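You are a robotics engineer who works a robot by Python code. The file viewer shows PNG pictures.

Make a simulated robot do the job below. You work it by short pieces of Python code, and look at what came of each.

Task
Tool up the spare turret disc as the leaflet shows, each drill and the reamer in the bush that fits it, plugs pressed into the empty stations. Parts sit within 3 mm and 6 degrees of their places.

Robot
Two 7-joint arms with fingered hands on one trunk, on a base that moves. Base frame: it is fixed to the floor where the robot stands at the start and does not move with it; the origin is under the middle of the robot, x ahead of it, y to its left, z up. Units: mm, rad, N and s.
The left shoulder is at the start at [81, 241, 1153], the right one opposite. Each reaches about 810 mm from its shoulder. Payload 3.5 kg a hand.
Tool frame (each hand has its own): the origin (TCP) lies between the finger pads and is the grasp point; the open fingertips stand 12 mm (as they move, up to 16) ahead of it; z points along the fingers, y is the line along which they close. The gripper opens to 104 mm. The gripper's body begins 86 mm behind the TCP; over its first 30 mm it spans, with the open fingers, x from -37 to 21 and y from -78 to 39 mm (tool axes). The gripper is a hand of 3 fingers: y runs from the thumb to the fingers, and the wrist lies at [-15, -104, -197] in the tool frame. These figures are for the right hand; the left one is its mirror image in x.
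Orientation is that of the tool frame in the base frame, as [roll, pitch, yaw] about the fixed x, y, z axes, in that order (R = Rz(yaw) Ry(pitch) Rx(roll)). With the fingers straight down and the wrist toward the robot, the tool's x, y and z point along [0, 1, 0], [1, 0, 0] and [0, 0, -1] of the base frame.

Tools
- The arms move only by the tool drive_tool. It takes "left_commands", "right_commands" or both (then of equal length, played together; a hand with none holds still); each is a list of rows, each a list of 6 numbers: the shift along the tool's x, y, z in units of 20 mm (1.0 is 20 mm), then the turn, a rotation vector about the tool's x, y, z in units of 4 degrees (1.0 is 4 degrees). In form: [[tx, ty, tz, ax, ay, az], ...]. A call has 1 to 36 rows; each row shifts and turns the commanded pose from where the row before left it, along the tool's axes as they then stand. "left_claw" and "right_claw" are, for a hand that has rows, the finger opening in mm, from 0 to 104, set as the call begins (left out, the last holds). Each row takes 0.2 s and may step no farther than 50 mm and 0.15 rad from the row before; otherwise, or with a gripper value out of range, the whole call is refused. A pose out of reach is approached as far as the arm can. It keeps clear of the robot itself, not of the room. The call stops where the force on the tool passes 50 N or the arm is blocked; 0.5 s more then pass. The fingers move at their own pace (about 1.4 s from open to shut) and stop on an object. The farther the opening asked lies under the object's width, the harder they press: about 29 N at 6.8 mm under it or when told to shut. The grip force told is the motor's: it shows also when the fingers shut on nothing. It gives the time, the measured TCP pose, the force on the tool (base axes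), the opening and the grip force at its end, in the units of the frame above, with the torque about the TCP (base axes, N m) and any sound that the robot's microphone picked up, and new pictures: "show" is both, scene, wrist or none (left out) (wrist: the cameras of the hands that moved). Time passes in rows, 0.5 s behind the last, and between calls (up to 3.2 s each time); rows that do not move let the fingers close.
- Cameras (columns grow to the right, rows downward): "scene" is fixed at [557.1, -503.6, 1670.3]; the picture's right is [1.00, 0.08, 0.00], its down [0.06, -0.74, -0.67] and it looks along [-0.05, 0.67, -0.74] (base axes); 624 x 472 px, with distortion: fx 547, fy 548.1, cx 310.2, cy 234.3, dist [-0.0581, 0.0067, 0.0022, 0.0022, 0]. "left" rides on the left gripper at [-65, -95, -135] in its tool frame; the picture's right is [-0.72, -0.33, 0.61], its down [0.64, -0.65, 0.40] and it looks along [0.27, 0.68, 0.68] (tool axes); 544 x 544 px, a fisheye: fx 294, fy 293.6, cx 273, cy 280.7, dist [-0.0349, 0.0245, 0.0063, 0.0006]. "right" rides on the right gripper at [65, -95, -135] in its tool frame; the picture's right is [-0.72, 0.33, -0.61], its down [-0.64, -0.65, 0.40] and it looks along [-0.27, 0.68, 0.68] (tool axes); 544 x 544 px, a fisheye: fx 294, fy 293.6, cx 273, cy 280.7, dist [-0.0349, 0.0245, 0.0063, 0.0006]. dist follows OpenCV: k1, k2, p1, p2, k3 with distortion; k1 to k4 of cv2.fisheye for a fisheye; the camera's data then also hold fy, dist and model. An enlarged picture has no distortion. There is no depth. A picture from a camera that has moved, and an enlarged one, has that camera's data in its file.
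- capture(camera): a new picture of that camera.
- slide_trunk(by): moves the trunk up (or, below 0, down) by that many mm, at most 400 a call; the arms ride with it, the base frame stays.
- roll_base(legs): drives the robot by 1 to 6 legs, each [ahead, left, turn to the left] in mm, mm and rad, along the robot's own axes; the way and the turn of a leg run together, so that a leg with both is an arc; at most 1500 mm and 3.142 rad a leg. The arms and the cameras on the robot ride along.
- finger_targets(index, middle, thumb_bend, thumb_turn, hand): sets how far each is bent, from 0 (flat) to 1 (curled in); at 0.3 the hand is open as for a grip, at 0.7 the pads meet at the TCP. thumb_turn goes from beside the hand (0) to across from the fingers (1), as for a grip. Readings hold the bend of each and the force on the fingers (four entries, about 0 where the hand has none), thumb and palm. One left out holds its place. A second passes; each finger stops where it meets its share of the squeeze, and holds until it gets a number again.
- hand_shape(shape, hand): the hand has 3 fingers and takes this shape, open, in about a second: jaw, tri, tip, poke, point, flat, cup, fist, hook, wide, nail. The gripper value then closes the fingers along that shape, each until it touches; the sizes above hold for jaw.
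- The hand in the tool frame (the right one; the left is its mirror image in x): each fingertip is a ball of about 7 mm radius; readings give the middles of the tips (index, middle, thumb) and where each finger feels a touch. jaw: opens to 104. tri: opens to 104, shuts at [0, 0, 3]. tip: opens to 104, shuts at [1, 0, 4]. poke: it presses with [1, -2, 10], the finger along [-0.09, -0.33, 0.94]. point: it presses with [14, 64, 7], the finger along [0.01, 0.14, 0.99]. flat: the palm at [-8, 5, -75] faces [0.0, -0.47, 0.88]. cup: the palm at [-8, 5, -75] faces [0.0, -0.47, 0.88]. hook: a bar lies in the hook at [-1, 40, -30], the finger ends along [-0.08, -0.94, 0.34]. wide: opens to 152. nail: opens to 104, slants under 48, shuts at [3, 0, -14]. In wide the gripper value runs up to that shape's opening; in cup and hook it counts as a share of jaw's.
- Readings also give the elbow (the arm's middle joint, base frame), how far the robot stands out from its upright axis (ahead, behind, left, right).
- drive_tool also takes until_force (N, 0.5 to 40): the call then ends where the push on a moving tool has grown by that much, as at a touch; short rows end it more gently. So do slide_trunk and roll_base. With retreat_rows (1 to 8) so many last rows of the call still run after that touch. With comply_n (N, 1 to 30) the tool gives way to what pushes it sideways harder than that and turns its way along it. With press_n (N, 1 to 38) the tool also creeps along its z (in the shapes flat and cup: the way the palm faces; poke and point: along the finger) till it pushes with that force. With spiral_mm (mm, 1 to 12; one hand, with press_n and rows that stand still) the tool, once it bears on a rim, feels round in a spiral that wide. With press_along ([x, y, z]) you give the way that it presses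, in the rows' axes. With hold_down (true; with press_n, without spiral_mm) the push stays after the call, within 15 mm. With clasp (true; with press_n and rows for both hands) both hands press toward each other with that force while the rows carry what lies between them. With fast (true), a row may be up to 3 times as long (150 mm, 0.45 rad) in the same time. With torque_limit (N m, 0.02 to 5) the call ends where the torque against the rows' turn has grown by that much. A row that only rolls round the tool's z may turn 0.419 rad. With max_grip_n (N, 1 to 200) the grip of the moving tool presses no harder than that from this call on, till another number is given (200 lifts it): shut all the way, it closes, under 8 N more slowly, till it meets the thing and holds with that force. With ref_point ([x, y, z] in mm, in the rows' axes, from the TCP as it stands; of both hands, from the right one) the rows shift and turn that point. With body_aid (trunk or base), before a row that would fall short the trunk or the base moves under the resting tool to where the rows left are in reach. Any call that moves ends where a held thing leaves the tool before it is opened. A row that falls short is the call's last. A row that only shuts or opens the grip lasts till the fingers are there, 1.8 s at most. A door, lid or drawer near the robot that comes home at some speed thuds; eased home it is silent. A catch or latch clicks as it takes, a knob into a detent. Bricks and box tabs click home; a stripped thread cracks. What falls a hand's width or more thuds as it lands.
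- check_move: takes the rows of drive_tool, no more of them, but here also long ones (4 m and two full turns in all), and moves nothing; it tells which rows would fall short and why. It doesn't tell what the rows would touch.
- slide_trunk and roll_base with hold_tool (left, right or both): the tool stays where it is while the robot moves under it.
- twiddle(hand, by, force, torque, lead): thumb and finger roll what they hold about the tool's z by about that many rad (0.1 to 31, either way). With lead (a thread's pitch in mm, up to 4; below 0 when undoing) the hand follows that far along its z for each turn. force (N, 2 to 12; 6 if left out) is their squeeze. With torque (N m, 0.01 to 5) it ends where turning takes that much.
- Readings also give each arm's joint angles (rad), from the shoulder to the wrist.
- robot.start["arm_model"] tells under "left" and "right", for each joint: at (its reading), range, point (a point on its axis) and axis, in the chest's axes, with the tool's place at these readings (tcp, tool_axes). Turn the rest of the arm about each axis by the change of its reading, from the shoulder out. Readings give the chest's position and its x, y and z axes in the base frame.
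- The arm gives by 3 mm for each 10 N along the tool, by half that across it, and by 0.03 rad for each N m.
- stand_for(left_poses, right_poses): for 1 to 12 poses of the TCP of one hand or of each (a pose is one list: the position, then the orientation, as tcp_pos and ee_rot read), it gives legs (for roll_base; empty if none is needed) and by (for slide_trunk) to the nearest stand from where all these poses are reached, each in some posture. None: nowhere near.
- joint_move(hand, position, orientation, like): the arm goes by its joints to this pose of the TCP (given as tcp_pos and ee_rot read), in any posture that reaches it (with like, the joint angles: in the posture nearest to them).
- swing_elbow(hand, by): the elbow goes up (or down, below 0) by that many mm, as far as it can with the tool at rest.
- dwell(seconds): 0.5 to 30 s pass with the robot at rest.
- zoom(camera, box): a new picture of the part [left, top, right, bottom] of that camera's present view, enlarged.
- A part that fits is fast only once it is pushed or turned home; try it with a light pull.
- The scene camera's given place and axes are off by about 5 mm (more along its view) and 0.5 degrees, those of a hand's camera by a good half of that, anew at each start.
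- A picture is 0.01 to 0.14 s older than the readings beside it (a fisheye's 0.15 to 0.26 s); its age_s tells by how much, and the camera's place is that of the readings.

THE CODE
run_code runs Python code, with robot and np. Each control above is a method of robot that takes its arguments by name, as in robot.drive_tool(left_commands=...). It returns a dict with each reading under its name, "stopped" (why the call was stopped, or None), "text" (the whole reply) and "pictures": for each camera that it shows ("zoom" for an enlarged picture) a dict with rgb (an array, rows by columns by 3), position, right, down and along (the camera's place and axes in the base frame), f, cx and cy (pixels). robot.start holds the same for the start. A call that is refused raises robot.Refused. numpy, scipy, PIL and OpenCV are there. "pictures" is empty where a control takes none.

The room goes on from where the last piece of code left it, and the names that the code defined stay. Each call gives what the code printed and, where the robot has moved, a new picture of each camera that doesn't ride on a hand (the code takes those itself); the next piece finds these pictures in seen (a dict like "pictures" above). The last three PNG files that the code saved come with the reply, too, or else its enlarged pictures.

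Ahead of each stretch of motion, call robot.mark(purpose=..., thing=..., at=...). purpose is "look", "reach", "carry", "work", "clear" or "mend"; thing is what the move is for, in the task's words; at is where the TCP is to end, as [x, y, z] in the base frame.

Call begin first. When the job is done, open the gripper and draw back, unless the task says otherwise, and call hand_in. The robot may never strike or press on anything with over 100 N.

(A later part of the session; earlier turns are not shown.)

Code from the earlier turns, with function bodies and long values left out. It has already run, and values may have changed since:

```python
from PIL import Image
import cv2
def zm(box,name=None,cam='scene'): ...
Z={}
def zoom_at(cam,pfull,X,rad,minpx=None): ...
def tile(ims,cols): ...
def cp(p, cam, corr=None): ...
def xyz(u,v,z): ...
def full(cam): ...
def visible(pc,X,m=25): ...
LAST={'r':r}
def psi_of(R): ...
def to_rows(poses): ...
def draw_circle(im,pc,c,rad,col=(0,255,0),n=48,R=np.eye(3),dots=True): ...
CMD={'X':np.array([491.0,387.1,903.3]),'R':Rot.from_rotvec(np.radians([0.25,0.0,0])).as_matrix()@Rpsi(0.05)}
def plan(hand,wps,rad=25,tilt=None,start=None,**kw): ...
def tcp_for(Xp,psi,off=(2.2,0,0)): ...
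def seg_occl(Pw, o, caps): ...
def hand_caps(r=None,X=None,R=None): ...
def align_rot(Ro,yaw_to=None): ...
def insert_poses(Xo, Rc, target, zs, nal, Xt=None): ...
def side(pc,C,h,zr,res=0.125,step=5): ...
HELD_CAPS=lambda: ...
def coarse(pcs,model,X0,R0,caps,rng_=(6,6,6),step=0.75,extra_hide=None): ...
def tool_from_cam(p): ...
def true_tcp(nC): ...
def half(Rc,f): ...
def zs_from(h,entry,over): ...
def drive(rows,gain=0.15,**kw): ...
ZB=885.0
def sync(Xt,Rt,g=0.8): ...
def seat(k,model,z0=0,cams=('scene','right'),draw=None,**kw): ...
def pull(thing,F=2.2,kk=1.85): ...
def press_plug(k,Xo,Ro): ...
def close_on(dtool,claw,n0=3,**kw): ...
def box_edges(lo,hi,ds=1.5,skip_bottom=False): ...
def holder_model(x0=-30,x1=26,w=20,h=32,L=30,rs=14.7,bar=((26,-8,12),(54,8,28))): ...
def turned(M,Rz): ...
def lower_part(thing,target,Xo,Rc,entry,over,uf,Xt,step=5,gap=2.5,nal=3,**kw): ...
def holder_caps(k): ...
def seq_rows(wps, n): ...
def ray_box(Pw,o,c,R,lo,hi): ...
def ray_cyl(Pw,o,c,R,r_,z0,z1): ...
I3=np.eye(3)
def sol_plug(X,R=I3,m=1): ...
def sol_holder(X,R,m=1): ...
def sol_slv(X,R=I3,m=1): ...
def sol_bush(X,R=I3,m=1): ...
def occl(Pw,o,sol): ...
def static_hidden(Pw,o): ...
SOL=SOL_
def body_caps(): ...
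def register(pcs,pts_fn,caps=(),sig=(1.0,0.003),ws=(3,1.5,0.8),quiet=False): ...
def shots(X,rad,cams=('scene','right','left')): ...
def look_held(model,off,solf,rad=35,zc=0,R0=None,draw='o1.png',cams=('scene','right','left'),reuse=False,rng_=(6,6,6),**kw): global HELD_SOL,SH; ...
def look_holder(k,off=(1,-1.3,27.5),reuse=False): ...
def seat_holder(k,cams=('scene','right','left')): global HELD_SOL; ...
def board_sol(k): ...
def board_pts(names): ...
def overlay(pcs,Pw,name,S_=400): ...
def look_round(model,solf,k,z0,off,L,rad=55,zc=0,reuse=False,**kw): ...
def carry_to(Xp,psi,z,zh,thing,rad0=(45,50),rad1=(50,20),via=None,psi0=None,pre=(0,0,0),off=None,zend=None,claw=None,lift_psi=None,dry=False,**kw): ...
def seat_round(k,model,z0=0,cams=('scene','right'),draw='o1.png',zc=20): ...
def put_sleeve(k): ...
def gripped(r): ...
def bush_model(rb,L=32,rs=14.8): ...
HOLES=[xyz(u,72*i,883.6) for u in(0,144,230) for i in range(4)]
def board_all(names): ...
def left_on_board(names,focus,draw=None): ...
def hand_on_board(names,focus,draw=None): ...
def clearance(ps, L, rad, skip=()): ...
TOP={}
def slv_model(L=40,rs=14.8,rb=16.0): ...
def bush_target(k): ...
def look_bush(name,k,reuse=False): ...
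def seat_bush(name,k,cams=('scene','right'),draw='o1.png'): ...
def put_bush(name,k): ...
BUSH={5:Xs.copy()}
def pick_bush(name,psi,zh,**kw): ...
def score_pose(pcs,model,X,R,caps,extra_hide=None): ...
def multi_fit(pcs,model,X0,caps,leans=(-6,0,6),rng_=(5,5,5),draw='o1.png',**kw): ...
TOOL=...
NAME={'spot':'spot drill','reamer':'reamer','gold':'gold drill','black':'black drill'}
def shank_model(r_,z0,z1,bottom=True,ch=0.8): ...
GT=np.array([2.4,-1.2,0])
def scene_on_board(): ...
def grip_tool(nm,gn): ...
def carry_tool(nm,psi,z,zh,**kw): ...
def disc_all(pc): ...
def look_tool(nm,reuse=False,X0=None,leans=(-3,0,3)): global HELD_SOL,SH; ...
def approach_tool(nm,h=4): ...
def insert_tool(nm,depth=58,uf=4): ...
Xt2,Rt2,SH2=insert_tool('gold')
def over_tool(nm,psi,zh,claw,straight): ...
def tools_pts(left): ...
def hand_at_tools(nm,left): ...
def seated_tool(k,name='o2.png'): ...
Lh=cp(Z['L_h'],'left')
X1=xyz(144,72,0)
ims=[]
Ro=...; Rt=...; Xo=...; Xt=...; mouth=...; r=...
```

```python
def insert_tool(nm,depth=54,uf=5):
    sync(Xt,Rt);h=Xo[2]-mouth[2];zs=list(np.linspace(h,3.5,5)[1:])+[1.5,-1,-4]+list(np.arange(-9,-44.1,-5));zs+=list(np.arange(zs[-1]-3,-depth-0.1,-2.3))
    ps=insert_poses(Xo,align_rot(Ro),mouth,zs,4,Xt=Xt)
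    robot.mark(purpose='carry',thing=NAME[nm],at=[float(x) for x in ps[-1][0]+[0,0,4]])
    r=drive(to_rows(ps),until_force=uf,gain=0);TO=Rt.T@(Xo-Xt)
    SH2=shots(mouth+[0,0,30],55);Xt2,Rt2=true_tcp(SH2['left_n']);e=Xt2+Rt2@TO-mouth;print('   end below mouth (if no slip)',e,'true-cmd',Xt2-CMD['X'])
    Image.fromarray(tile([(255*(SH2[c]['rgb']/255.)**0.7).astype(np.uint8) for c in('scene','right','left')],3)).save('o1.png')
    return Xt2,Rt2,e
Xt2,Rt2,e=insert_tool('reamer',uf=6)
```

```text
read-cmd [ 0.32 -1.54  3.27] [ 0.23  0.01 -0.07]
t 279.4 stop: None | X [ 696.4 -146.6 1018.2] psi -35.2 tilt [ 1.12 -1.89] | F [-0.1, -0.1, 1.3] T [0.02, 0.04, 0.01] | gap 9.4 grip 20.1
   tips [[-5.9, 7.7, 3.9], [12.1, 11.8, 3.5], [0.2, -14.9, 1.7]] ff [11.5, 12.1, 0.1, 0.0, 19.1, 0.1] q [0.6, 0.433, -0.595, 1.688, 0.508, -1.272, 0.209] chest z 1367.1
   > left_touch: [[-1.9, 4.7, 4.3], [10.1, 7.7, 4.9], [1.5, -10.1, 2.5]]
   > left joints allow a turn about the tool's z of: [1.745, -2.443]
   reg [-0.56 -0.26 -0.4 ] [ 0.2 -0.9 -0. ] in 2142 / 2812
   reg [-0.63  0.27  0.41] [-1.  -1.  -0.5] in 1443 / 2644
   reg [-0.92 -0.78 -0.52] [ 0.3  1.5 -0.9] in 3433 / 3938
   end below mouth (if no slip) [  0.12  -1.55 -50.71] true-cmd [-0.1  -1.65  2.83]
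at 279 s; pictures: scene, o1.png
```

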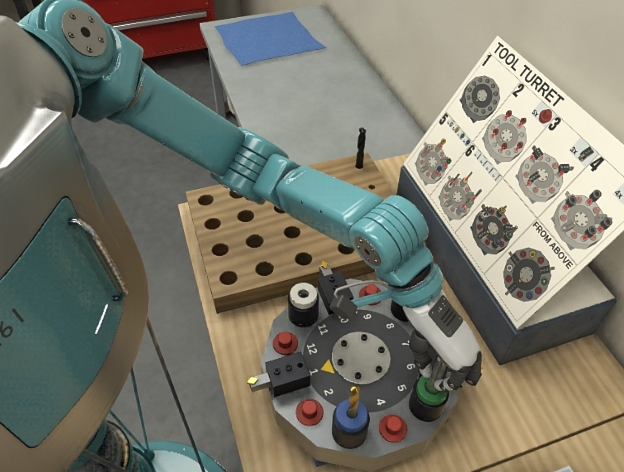

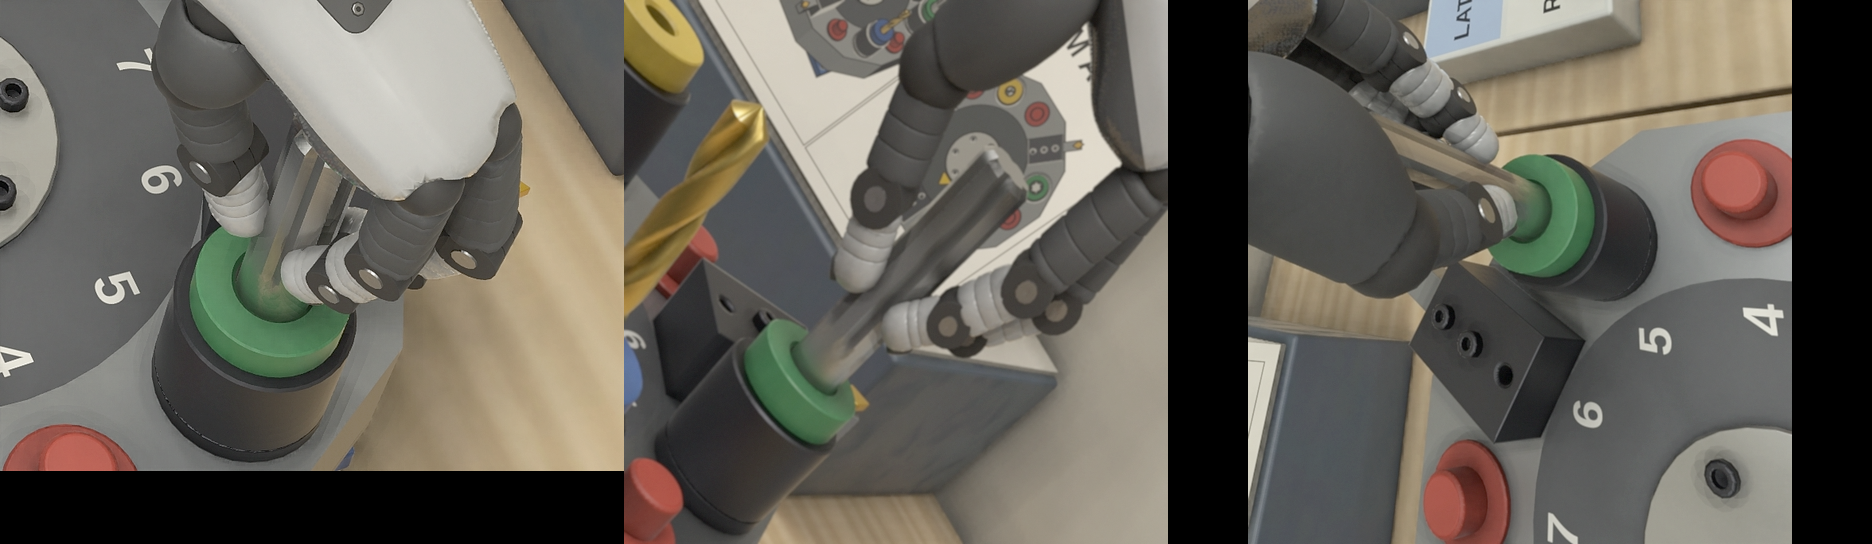

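```python
SOL[5]=SOL[5]+[('c',BUSH[5],I3,11,12,100)];TOP[5]=145
r=over_tool('spot',-10,(1102,1020),40,1082)
Xt,Rt=hand_at_tools('spot',['spot','black'])
S_=seated_tool(5,'o3.png')
r=grip_tool('spot',14)
if gripped(r):
    r=carry_tool('spot',-22,1070,(1074,1078),straight=70)
    Xo,Ro,Xt,Rt,mouth=look_tool('spot')
```

```text
17 every row is in reach
   read-cmd [-2.27 -1.12  4.7 ] [ 0.07 -0.28 -0.02]
t 284.8 stop: None | X [676.9 229.4 974.2] psi -10.0 tilt [ 0.07 -0.28] | F [-0.1, 0.3, 0.1] T [0.01, -0.02, -0.01] | gap 40.0 grip 0.0
   tips [[-5.5, 27.7, 3.8], [10.6, 27.4, 4.9], [0.4, -28.4, 3.2]] ff [0.1, 0.1, 0.0, 0.0, 0.0, 0.0] q [-0.03, 0.944, 0.094, 1.531, 0.981, -0.911, -0.066] chest z 1367.0
   > left joints allow a turn about the tool's z of: [1.396, -2.793]
   reg [-1.89 -1.24  3.55] [ -0.3 -10.5   1.1] in 119 / 121
   true [678.07 229.95 976.95] true-cmd [-0.75 -0.4   6.75] tool in hand frame [ 2.66 -1.71 91.95]
   reg [-0.96 -0.54 -0.6 ] [ 0.7 -1.3 -0.4] in 2949 / 3666
   reg [ 0.35 -0.1  -0.34] [0.6 0.6 0.1] in 1337 / 2388
   read-cmd [ 0.63 -1.82 -4.  ] [ 0.13  0.42 -0.09]
t 286.0 stop: None | X [679.8 228.7 920. ] psi -10.1 tilt [0.13 0.42] | F [-0.1, -1.1, -0.4] T [0.0, -0.02, 0.0] | gap 31.0 grip 0.0
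   tips [[-5.8, 22.6, 3.8], [11.3, 23.0, 4.0], [-0.1, -23.4, 2.8]] ff [0.0, 0.1, 0.1, 0.1, 0.0, 0.0] q [0.033, 0.862, 0.01, 1.377, 0.965, -0.817, -0.162] chest z 1367.0
   > left joints allow a turn about the tool's z of: [1.047, -2.443]
   read-cmd [ 0.44 -1.35 -3.6 ] [ 0.11  0.36 -0.07]
t 288.0 stop: None | X [679.7 228.9 919.8] psi -10.1 tilt [0.13 0.42] | F [0.0, -0.3, 0.0] T [-0.02, 0.0, 0.0] | gap 6.0 grip 9.9
   tips [[-4.9, 4.9, 2.8], [11.4, 10.3, 4.0], [-0.3, -11.9, 1.8]] ff [4.8, 5.2, 0.0, 0.1, 6.4, 0.1] q [0.031, 0.86, 0.01, 1.377, 0.965, -0.815, -0.162] chest z 1367.0
   > left_mean force: [0.15, -0.2, 0.3]
   > left_touch: [[-0.9, 2.9, 3.3], [9.2, 5.5, 4.9], [2.0, -6.0, 3.4]]
   > right_mean force: [0.17, -0.06, -0.04]
   > left joints allow a turn about the tool's z of: [1.047, -2.443]
15 every row is in reach {8: 7.6}
   read-cmd [ 0.58 -2.15 -4.  ] [-0.12  0.46 -0.05]
t 291.1 stop: None | X [ 675.2   24.3 1066. ] psi -22.0 tilt [-0.12  0.46] | F [-0.1, 0.5, -0.7] T [0.01, -0.03, 0.02] | gap 3.2 grip 13.5
   tips [[-5.7, 3.1, 2.7], [10.5, 8.6, 5.2], [-0.3, -11.4, 2.5]] ff [5.9, 10.0, 0.1, 0.0, 11.7, 0.0] q [0.365, 0.834, -0.262, 1.95, 0.763, -1.326, 0.304] chest z 1368.8
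   > left_mean force: [-0.13, -0.28, -0.87]
   > left_touch: [[-2.3, 1.2, 3.6], [9.1, 5.5, 4.5], [2.2, -6.2, 2.8]]
   > right_mean force: [-0.05, -0.51, -0.37]
   > left joints allow a turn about the tool's z of: [3.142, -1.047]
   reg [-0.64 -1.28 -0.72] [ 1.5 -1.  -0.1] in 2657 / 3345
   reg [-0.68 -0.11  0.65] [-0.7 -0.2 -0.9] in 1412 / 2459
   reg [ 1.44 -0.79 -0.3 ] [ 1.7  1.3 -0.2] in 5238 / 5919
[(311, array([671.3 ,  28.83, 988.18]), array([3.38, 1.56])), (310, array([671.3 ,  28.83, 988.17]), array([3.38, 1.58])), (310, array([671.3 ,  28.82, 988.17]), array([3.37, 1.58]))]
   fit [671.3   28.83 988.16] axis lean(deg) [3.37 1.55]  [(106, 108), (67, 92), (101, 102)]
   fit [674.38  29.07 968.17] axis lean(deg) [-0.04 -0.12]  [(174, 190), (149, 193), (157, 161)]
   bush moved [-0.03 -0.05 -0.06] end to mouth [ 3.07  0.22 -7.99] true-cmd [ 1.12 -1.34 -4.62] end in tool [ 2.3  -5.05 76.65]
at 291 s; pictures: scene, o3.png, o1.png, o2.png
```

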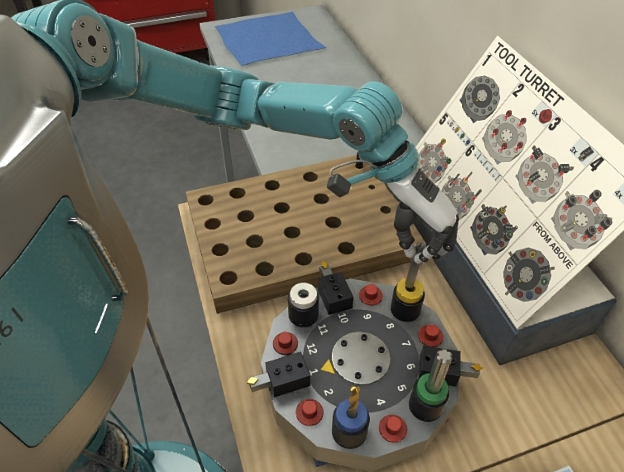

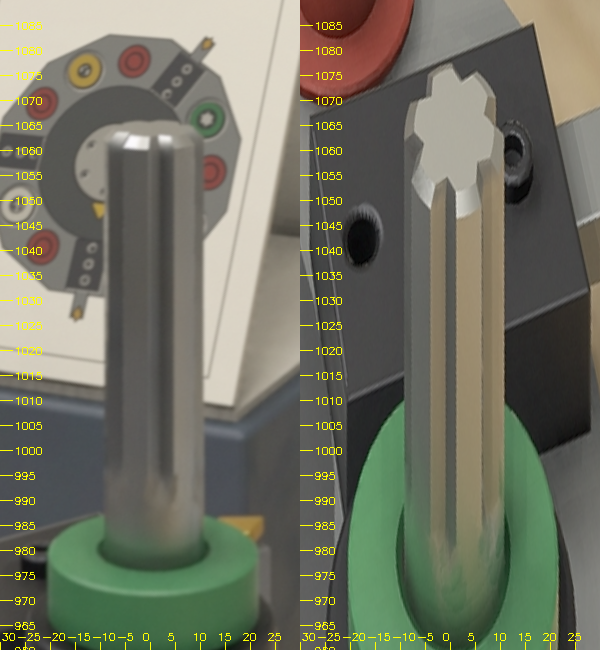

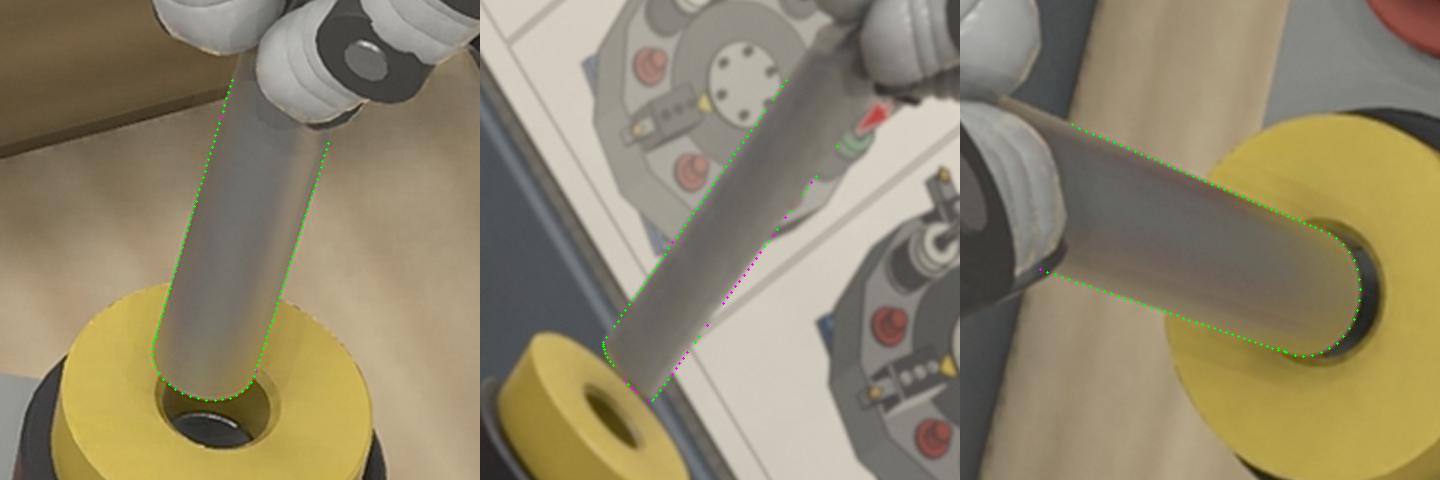

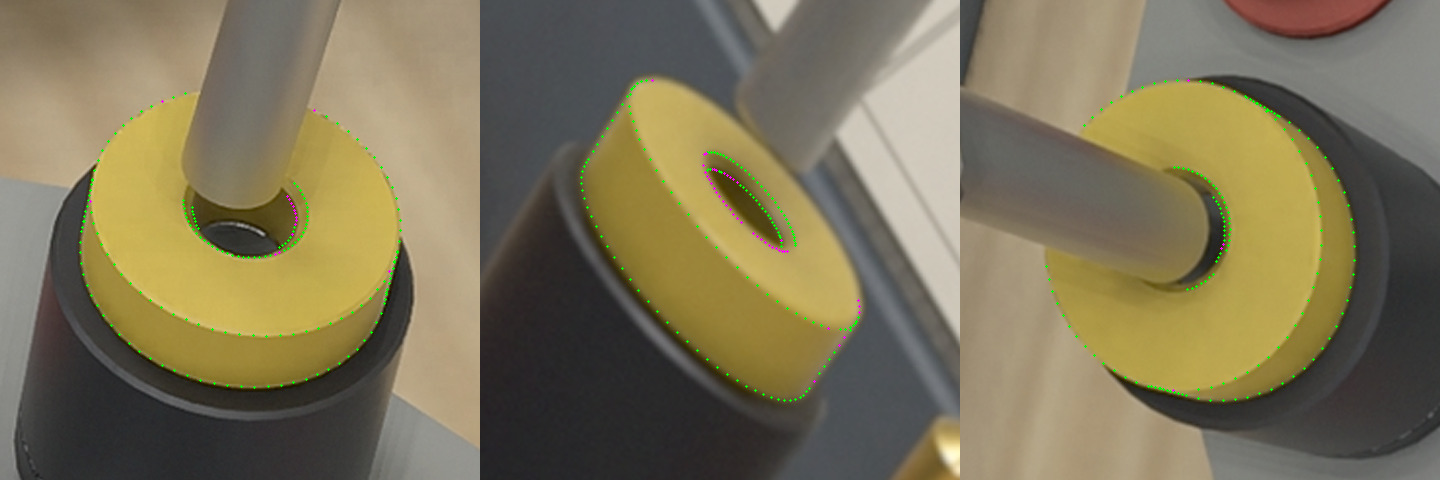

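```python
Xt2,Rt2,e=insert_tool('spot',uf=4)
```

```text
read-cmd [-0.16  0.1   2.49] [ 0.05  0.29 -0.02]
t 295.7 stop: stopped in row 19 (left hand): the force on the tool changed by as much as was asked; the commanded pose now lies on the row's line, as far along as the tool got | X [ 674.    23.3 1006.3] psi -22.1 tilt [ 1.59 -2.78] | F [-1.3, -1.2, 0.3] T [0.01, -0.02, 0.01] | gap 2.3 grip 14.3
   tips [[-6.0, 2.4, 2.4], [10.3, 10.6, 4.0], [0.0, -10.5, 3.3]] ff [6.2, 13.8, 0.0, 0.0, 14.8, 0.0] q [0.243, 0.789, -0.304, 1.904, 0.602, -1.143, 0.295] chest z 1368.8
   > left_touch: [[-0.4, 1.8, 2.7], [9.2, 6.1, 3.1], [1.9, -5.3, 2.5]]
   > left joints allow a turn about the tool's z of: [3.142, -3.665]
   > stopped in row 19 (left hand): the force on the tool changed by as much as was asked; the commanded pose now lies on the row's line, as far along as the tool got
   reg [-0.75 -1.1  -0.64] [ 1.2 -1.2 -0.1] in 2747 / 3391
   reg [ 0.03 -0.15 -0.23] [ 0.4 -0.3  0.3] in 1492 / 2557
   reg [ 0.48 -2.   -0.52] [2.  1.6 0.6] in 4044 / 4611
   end below mouth (if no slip) [  0.02   0.02 -51.4 ] true-cmd [ 0.46 -0.36 -0.92]
at 296 s; pictures: scene, o1.png
```

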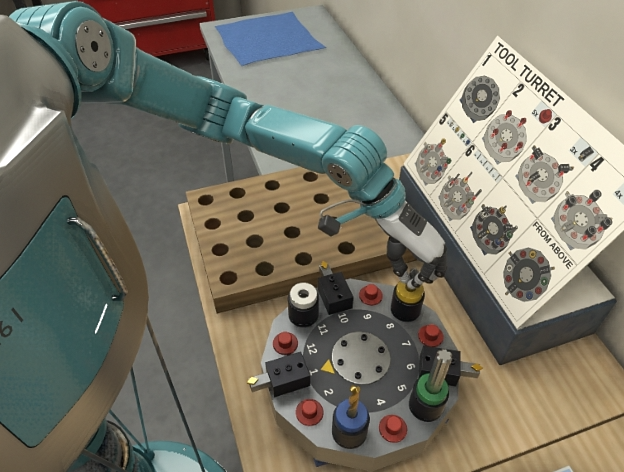

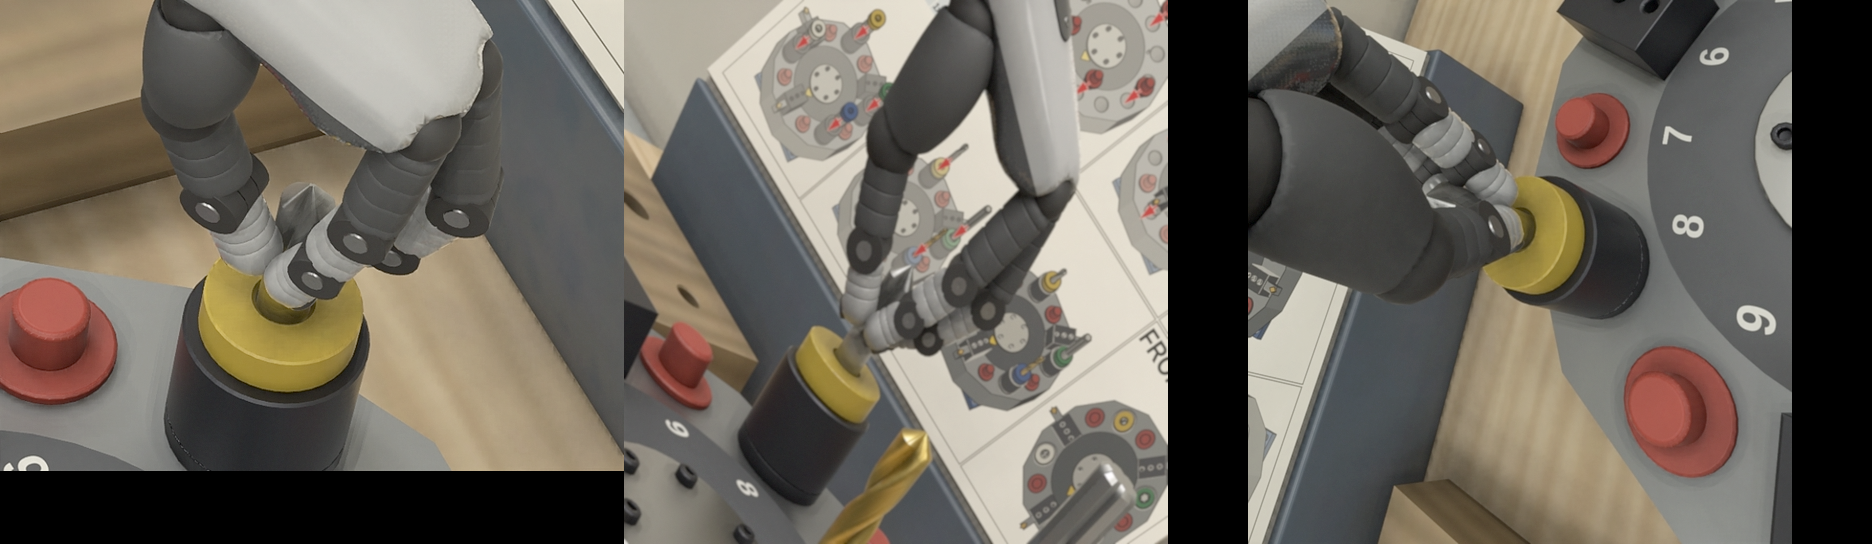

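```python
sync(Xt2,Rt2)
SOL[8]=SOL[8]+[('c',BUSH[8],I3,8,12,65)];TOP[8]=108
print(xyz(344,216,988.5),CMD['X'],psi_of(CMD['R']))
r=over_tool('black',4,(1066,1050),40,1048)
Xt,Rt=hand_at_tools('black',['black'])
S_=seated_tool(8,'o3.png')
```

```text
[595.04 432.36 988.5 ] [ 674.37   23.01 1005.57] -22.053941011099393
17 every row is in reach
   read-cmd [-1.1   1.15 -0.7 ] [ 0.09 -0.43  0.02]
t 300.3 stop: None | X [ 595.3  431.2 1015.8] psi 4.0 tilt [ 0.09 -0.43] | F [-0.2, -0.2, -0.1] T [0.03, 0.02, -0.01] | gap 39.8 grip 0.1
   tips [[-5.8, 27.0, 3.9], [11.0, 28.2, 4.1], [0.2, -27.7, 3.3]] ff [0.1, 0.0, 0.0, 0.0, 0.0, 0.1] q [-0.393, 0.997, 0.7, 1.262, 1.271, -0.977, -0.422] chest z 1368.7
   > left joints allow a turn about the tool's z of: [0.698, -2.443]
   reg [-1.12 -2.11  1.93] [ 5.  -6.9 -1.6] in 122 / 126
   true [ 596.05  431.19 1019.88] true-cmd [-0.18  0.97  3.48] tool in hand frame [  0.99  -3.35 134.84]
   reg [-0.79 -1.1  -0.62] [ 1.2 -1.2 -0.1] in 2672 / 3344
   reg [-0.08  0.01  0.07] [-0.1 -0.1 -0.2] in 1406 / 2448
at 300 s; pictures: scene, o3.png
```

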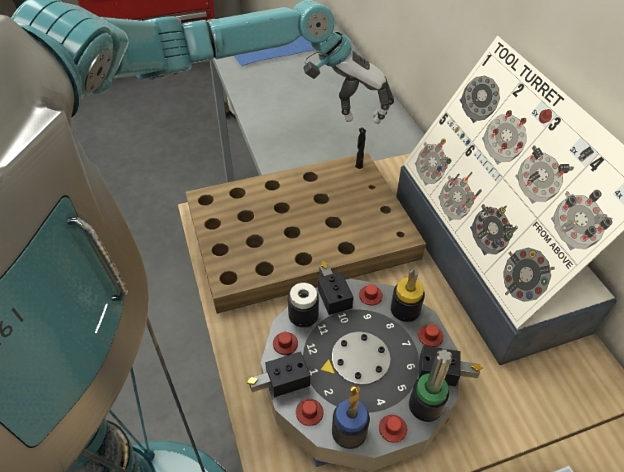

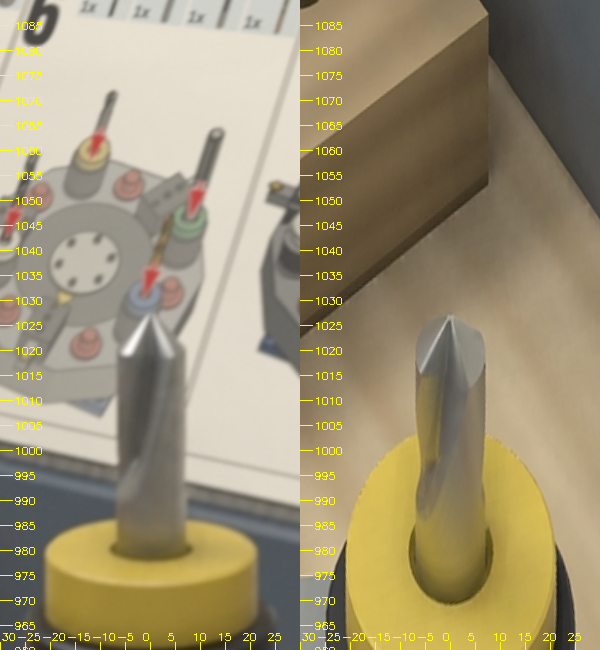

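```python
r=grip_tool('black',16)
print(gripped(r))
S2=shots(xyz(344,216,940),60,cams=('scene','left'))
Image.fromarray(tile([(255*(S2[c]['rgb']/255.)**0.7).astype(np.uint8) for c in('scene','left')],2)).save('o1.png')
```

```text
read-cmd [ 0.3  -0.55 -1.9 ] [-0.26  0.42  0.05]
t 301.6 stop: None | X [596.7 429.5 937.1] psi 4.0 tilt [-0.26  0.42] | F [-0.8, 0.3, 0.2] T [-0.02, -0.05, 0.01] | gap 35.8 grip 0.1
   tips [[-6.5, 22.8, 3.9], [11.3, 22.8, 2.9], [0.2, -24.8, 3.3]] ff [0.0, 0.0, 0.0, 0.0, 0.1, 0.1] q [-0.202, 0.925, 0.497, 1.035, 1.281, -0.853, -0.597] chest z 1368.7
   > left joints allow a turn about the tool's z of: [0.524, -2.269]
   read-cmd [ 0.25 -0.47 -1.62] [-0.21  0.24  0.04]
t 304.2 stop: None | X [596.7 429.5 937.1] psi 4.0 tilt [-0.25  0.3 ] | F [1.1, -0.2, 0.3] T [0.0, -0.01, -0.03] | gap 9.1 grip 16.1
   tips [[-5.9, 9.3, 3.7], [11.2, 10.0, 2.8], [-0.2, -13.4, 2.3]] ff [8.7, 5.2, 0.0, 0.1, 12.2, 0.0] q [-0.204, 0.923, 0.497, 1.037, 1.281, -0.853, -0.595] chest z 1368.7
   > left_mean force: [0.24, 0.0, 0.14]
   > left_touch: [[-2.4, 5.2, 3.5], [8.0, 6.0, 2.4], [-0.3, -8.4, 1.9]]
   > right_mean force: [-0.05, -0.12, -0.01]
   > left joints allow a turn about the tool's z of: [0.524, -2.269]
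True
   reg [-0.7  -0.79 -0.48] [ 0.8 -0.9 -0.4] in 2370 / 2937
   reg [0. 0. 0.] [0. 0. 0.] in 0 / 0
at 304 s; pictures: scene, o1.png
```

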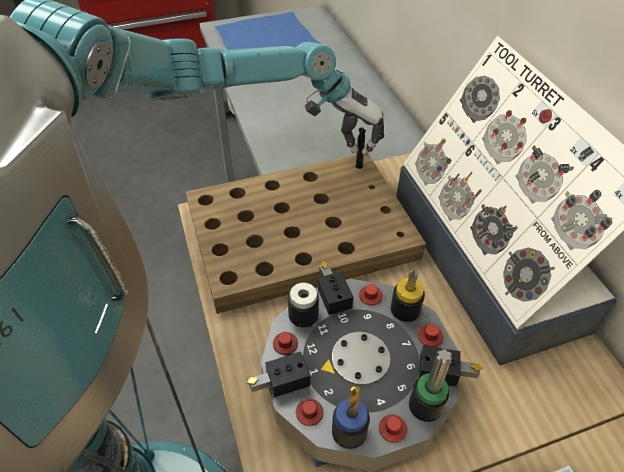

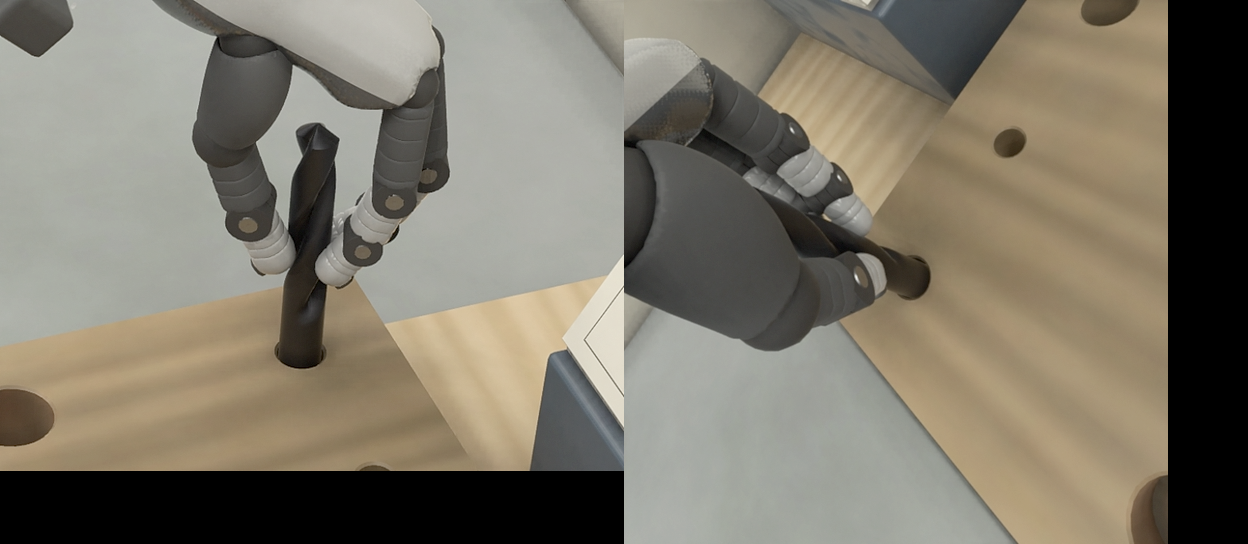

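```python
r=carry_tool('black',-70,1085,(1092,1096))
Xo,Ro,Xt,Rt,mouth=look_tool('black')
```

```text
21 every row is in reach {10: 32.6, 11: 7.6}
   read-cmd [1.03 0.48 0.6 ] [0.   0.43 0.22]
t 308.5 stop: None | X [ 505.9    4.3 1085.6] psi -69.8 tilt [0.   0.43] | F [0.9, -0.1, -2.3] T [0.01, -0.01, -0.03] | gap 8.7 grip 16.1
   tips [[-6.2, 8.2, 2.7], [10.4, 9.6, 4.3], [-0.5, -12.4, 1.9]] ff [8.7, 8.9, 0.0, 0.0, 12.8, 0.0] q [-0.166, 1.278, 0.005, 2.349, 1.419, -1.014, -0.314] chest z 1367.6
   > left_mean force: [0.07, 0.16, -1.53]
   > left_touch: [[-1.6, 5.4, 2.8], [7.6, 5.6, 4.0], [1.1, -6.7, 2.2]]
   > right_mean force: [0.05, -0.01, 0.2]
   > left joints allow a turn about the tool's z of: [3.491, -0.349]
   reg [-0.57 -0.81 -0.12] [ 0.7 -0.7 -0.4] in 2534 / 3151
   reg [ 0.41  0.3  -0.09] [-0.2  0.2  0.9] in 1435 / 2437
   reg [-0.89 -0.71 -0.47] [ 3.2  1.6 -1.4] in 3497 / 3792
[(313, array([504.37,   5.78, 991.87]), array([ 1.95, -0.59])), (312, array([504.37,   5.78, 991.87]), array([ 1.95, -0.58])), (312, array([504.37,   5.78, 991.88]), array([ 1.94, -0.59]))]
   fit [504.4    5.74 992.16] axis lean(deg) [ 1.92 -0.53]  [(100, 111), (51, 57), (99, 104)]
   fit [506.71   5.73 968.25] axis lean(deg) [-0.02 -0.21]  [(172, 195), (135, 187), (181, 183)]
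   bush moved [-0.01 -0.04  0.08] end to mouth [  2.31  -0.06 -11.91] true-cmd [-0.95 -1.91 -1.77] end in tool [ 2.39 -3.08 91.16]
at 309 s; pictures: scene, o1.png, o2.png
```

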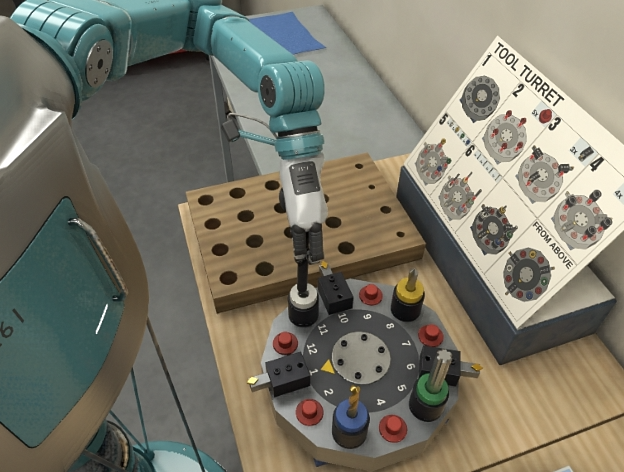

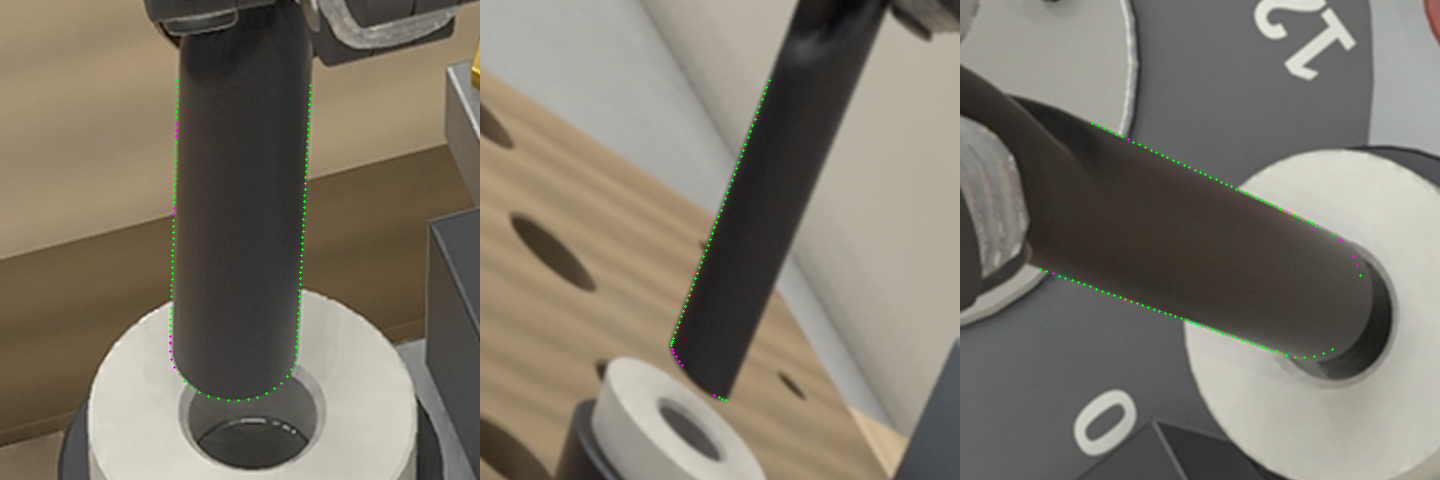

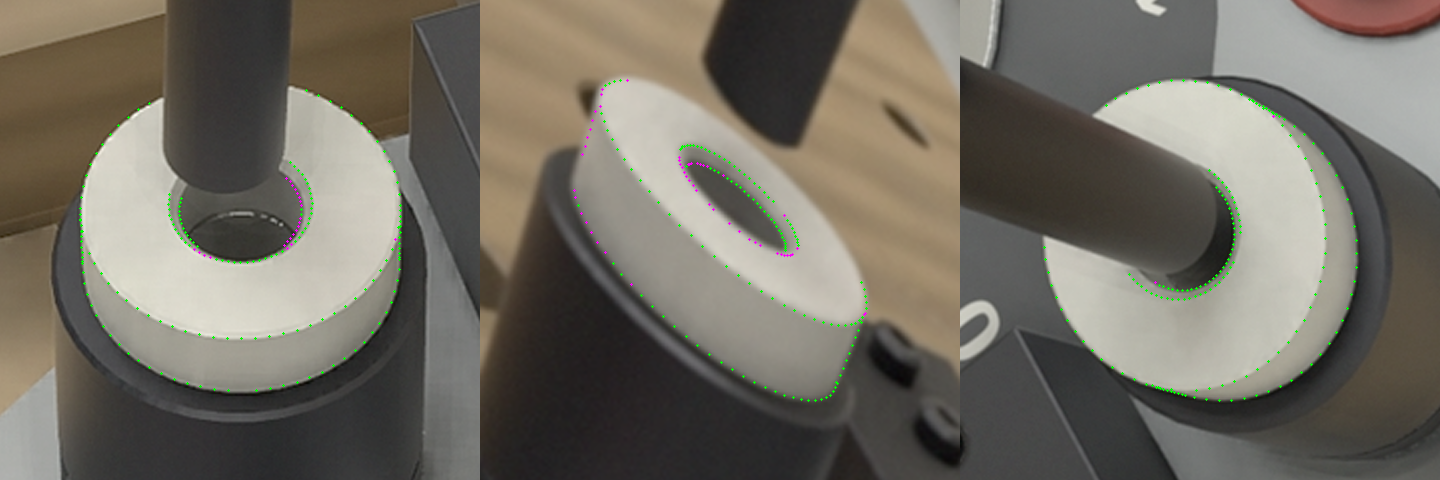

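```python
Xt2,Rt2,e=insert_tool('black',uf=5)
```

```text
read-cmd [1.78 1.66 5.47] [0.02 0.03 0.2 ]
t 312.9 stop: stopped in row 19 (left hand): the force on the tool changed by as much as was asked; the commanded pose now lies on the row's line, as far along as the tool got | X [ 505.3    4.8 1023.3] psi -69.7 tilt [-0.49 -1.59] | F [-0.3, -0.4, 1.2] T [-0.01, 0.01, -0.02] | gap 8.6 grip 16.5
   tips [[-6.2, 8.2, 2.7], [10.4, 9.6, 4.3], [-0.5, -12.4, 1.9]] ff [8.0, 8.2, 0.0, 0.0, 13.1, 0.0] q [-0.234, 1.169, -0.106, 2.269, 1.257, -0.913, -0.421] chest z 1367.5
   > left_touch: [[-2.0, 5.6, 2.6], [9.1, 5.5, 2.9], [0.9, -6.8, 1.7]]
   > left joints allow a turn about the tool's z of: [3.491, -0.698]
   > stopped in row 19 (left hand): the force on the tool changed by as much as was asked; the commanded pose now lies on the row's line, as far along as the tool got
   reg [-0.79 -0.87 -0.25] [ 0.8 -1.1 -0.3] in 2660 / 3298
   reg [ 0.58 -0.22 -0.33] [0.7 0.7 0.5] in 1433 / 2465
   reg [-1.29 -1.63  0.42] [ 2.7  0.6 -1.5] in 3556 / 3999
   end below mouth (if no slip) [  0.98   0.38 -49.95] true-cmd [-1.09 -1.93 -1.88]
at 313 s; pictures: scene, o1.png
```

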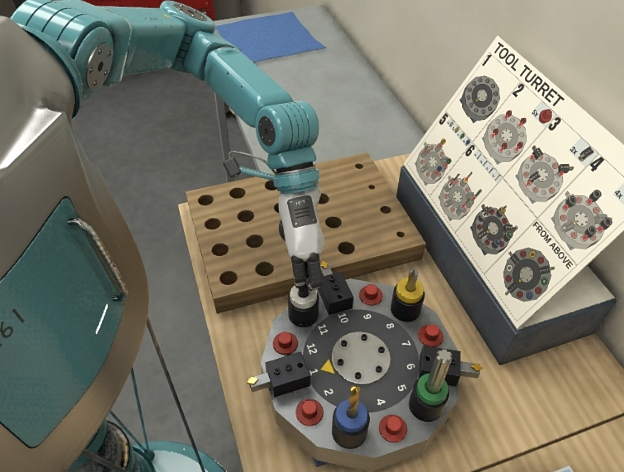

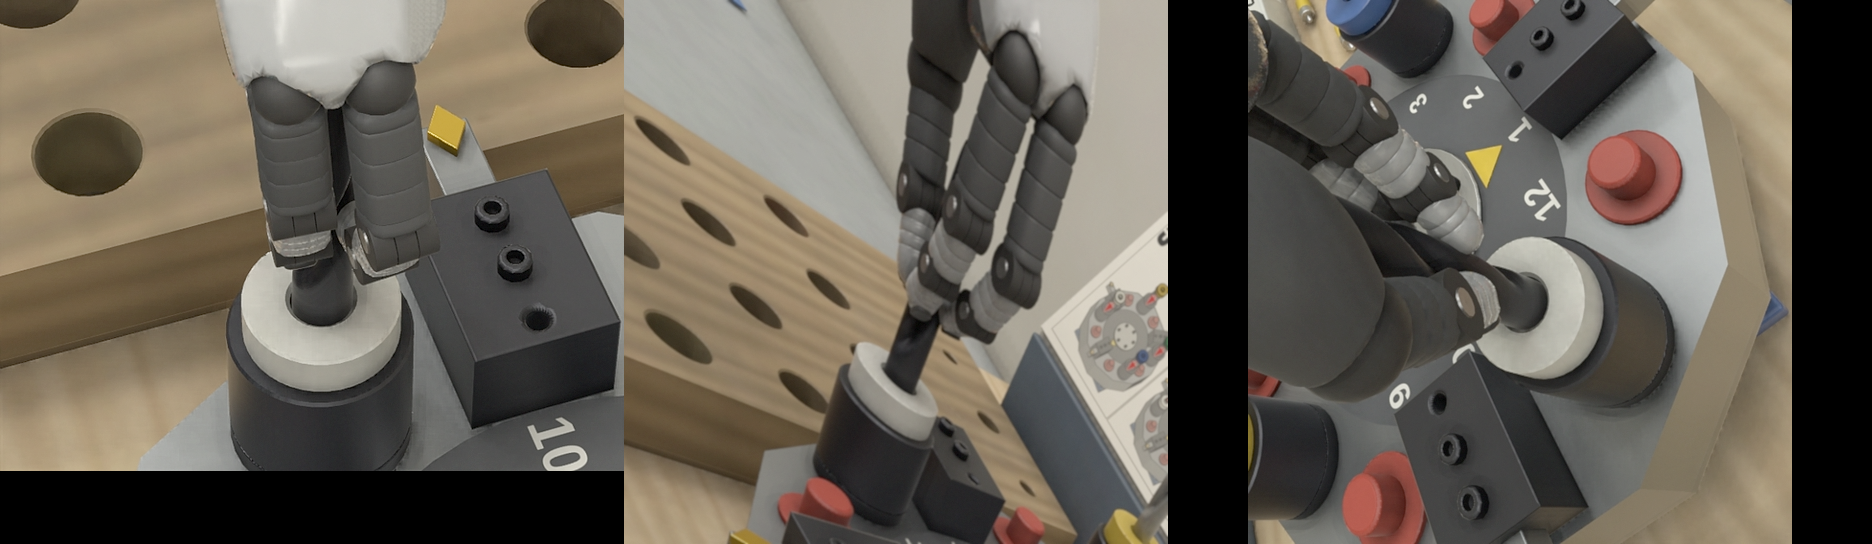

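```python
sync(Xt2,Rt2)
X=CMD['X'];p0=psi_of(CMD['R']);print(X,p0)
T=np.array([490,230,1135.])
ps=plan('left',[((X[0],X[1],1130),p0),(T,-55)],rad=[(32,50)],psi0=p0)
rows=[[0]*6]+to_rows(ps)
for p in ps:print(np.round(p[0],1),round(psi_of(p[1]),1))
print(robot.check_move(left_commands=rows)['text'][:600])
```

```text
[ 504.43    3.25 1021.79] -69.69473520278004
[ 504.4    3.3 1021.8] -69.7
[ 504.4    3.3 1032.3] -69.7
[ 504.4    3.3 1056.2] -69.7
[ 504.4    3.3 1093. ] -69.7
[ 503.2   22.2 1125.7] -68.5
[ 500.7   62.4 1131.3] -65.9
[ 498.1  103.3 1132.2] -63.2
[ 495.5  144.1 1133.1] -60.6
[ 493.2  179.5 1133.9] -58.3
[ 491.6  205.6 1134.5] -56.6
[ 490.5  222.4 1134.8] -55.5
[ 490.  230. 1135.] -55.0
every row is in reach
left fingertips at the last pose, as now bent (base frame): [[491.0, 221.0, 1132.0], [506.0, 229.0, 1131.0], [484.0, 241.0, 1133.0]]
at 313 s; pictures: scene
```

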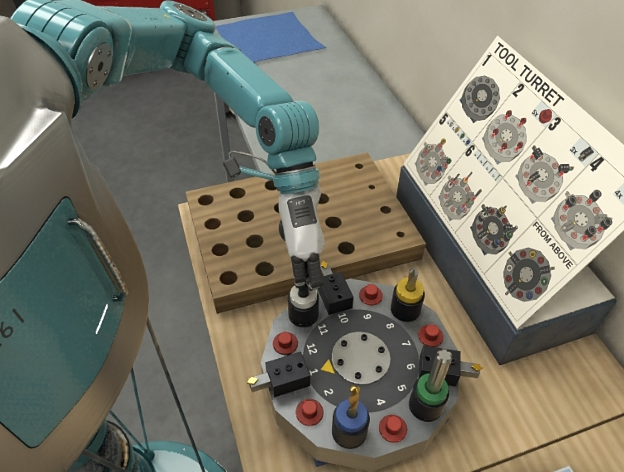

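```python
robot.mark(purpose='clear',thing=NAME['black'],at=[float(x) for x in T])
r=drive(rows,left_claw=56)
SOL[11]=SOL[11]+[('c',BUSH[11],I3,9,12,110)]
ims=[]
for k in (3,5,8,11):
    S_=shots(BUSH[k]+[0,0,55],65,cams=('scene','right'))
    ims+= [side(S_[c],BUSH[k],30,(950,1090),0.25) for c in('right','scene')]
Image.fromarray(tile(ims,8)).save('o3.png')
zm([240,250,490,472],'z1.png')
```

```text
read-cmd [ 1.3  0.8 -0.4] [-0.33 -0.09 -0.34]
t 317.1 stop: None | X [ 491.3  230.8 1134.6] psi -55.3 tilt [-0.33 -0.09] | F [0.3, 0.4, 0.7] T [-0.01, 0.0, 0.02] | gap 54.5 grip 0.1
   tips [[-6.3, 35.0, 4.0], [12.0, 34.9, 3.8], [0.0, -36.1, 3.5]] ff [0.1, 0.0, 0.0, 0.0, 0.0, 0.1] q [-0.634, 0.878, 1.079, 2.004, 1.691, -1.599, -0.836] chest z 1368.1
   > left joints allow a turn about the tool's z of: [2.618, -1.222]
   reg [-1.41 -0.46 -0.42] [ 0.5 -1.6 -0.8] in 3270 / 4135
   reg [-0.39  0.1  -0.02] [ 0.4  0.  -0.4] in 1948 / 3247
   reg [-1.24 -0.62 -0.63] [ 0.8 -1.6 -0.4] in 2966 / 3687
   reg [ 0.23  0.03 -0.13] [ 0.  -0.2  0.6] in 1347 / 2424
   reg [-0.76 -1.12 -0.61] [ 1.2 -1.2 -0.1] in 2702 / 3348
   reg [-0.54 -0.11  0.57] [-0.9 -0.2 -0.9] in 1432 / 2388
   reg [-0.59 -0.89 -0.43] [ 0.9 -0.8 -0.3] in 2655 / 3241
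   reg [ 0.39 -0.02 -0.31] [0.6 0.3 0.6] in 1288 / 2232
at 317 s; pictures: scene, o3.png, z1.png
```

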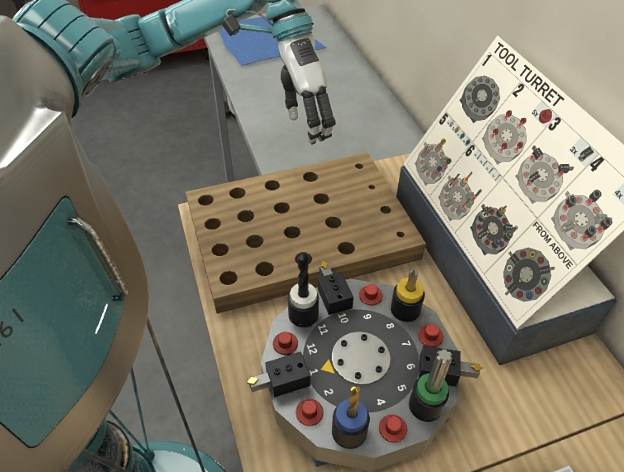

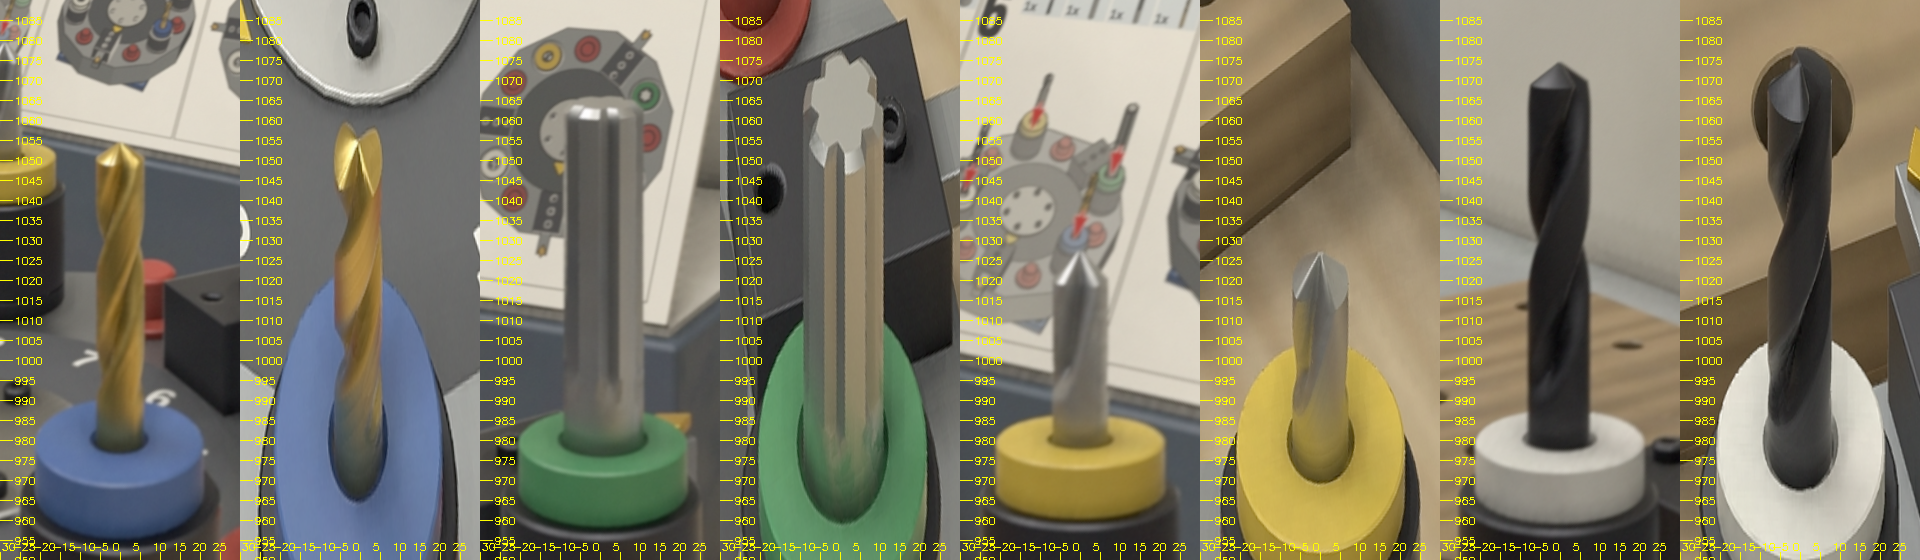

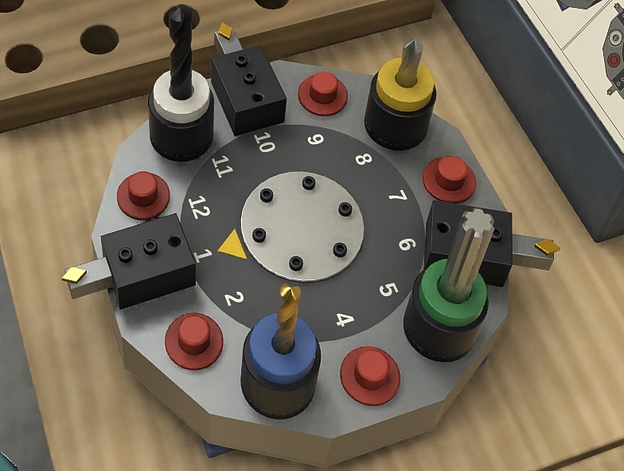

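```python
zm([485,225,575,310],'z1.png')
zm([400,30,624,330],'z2.png')
```

```text
at 317 s; pictures: z1.png, z2.png
```

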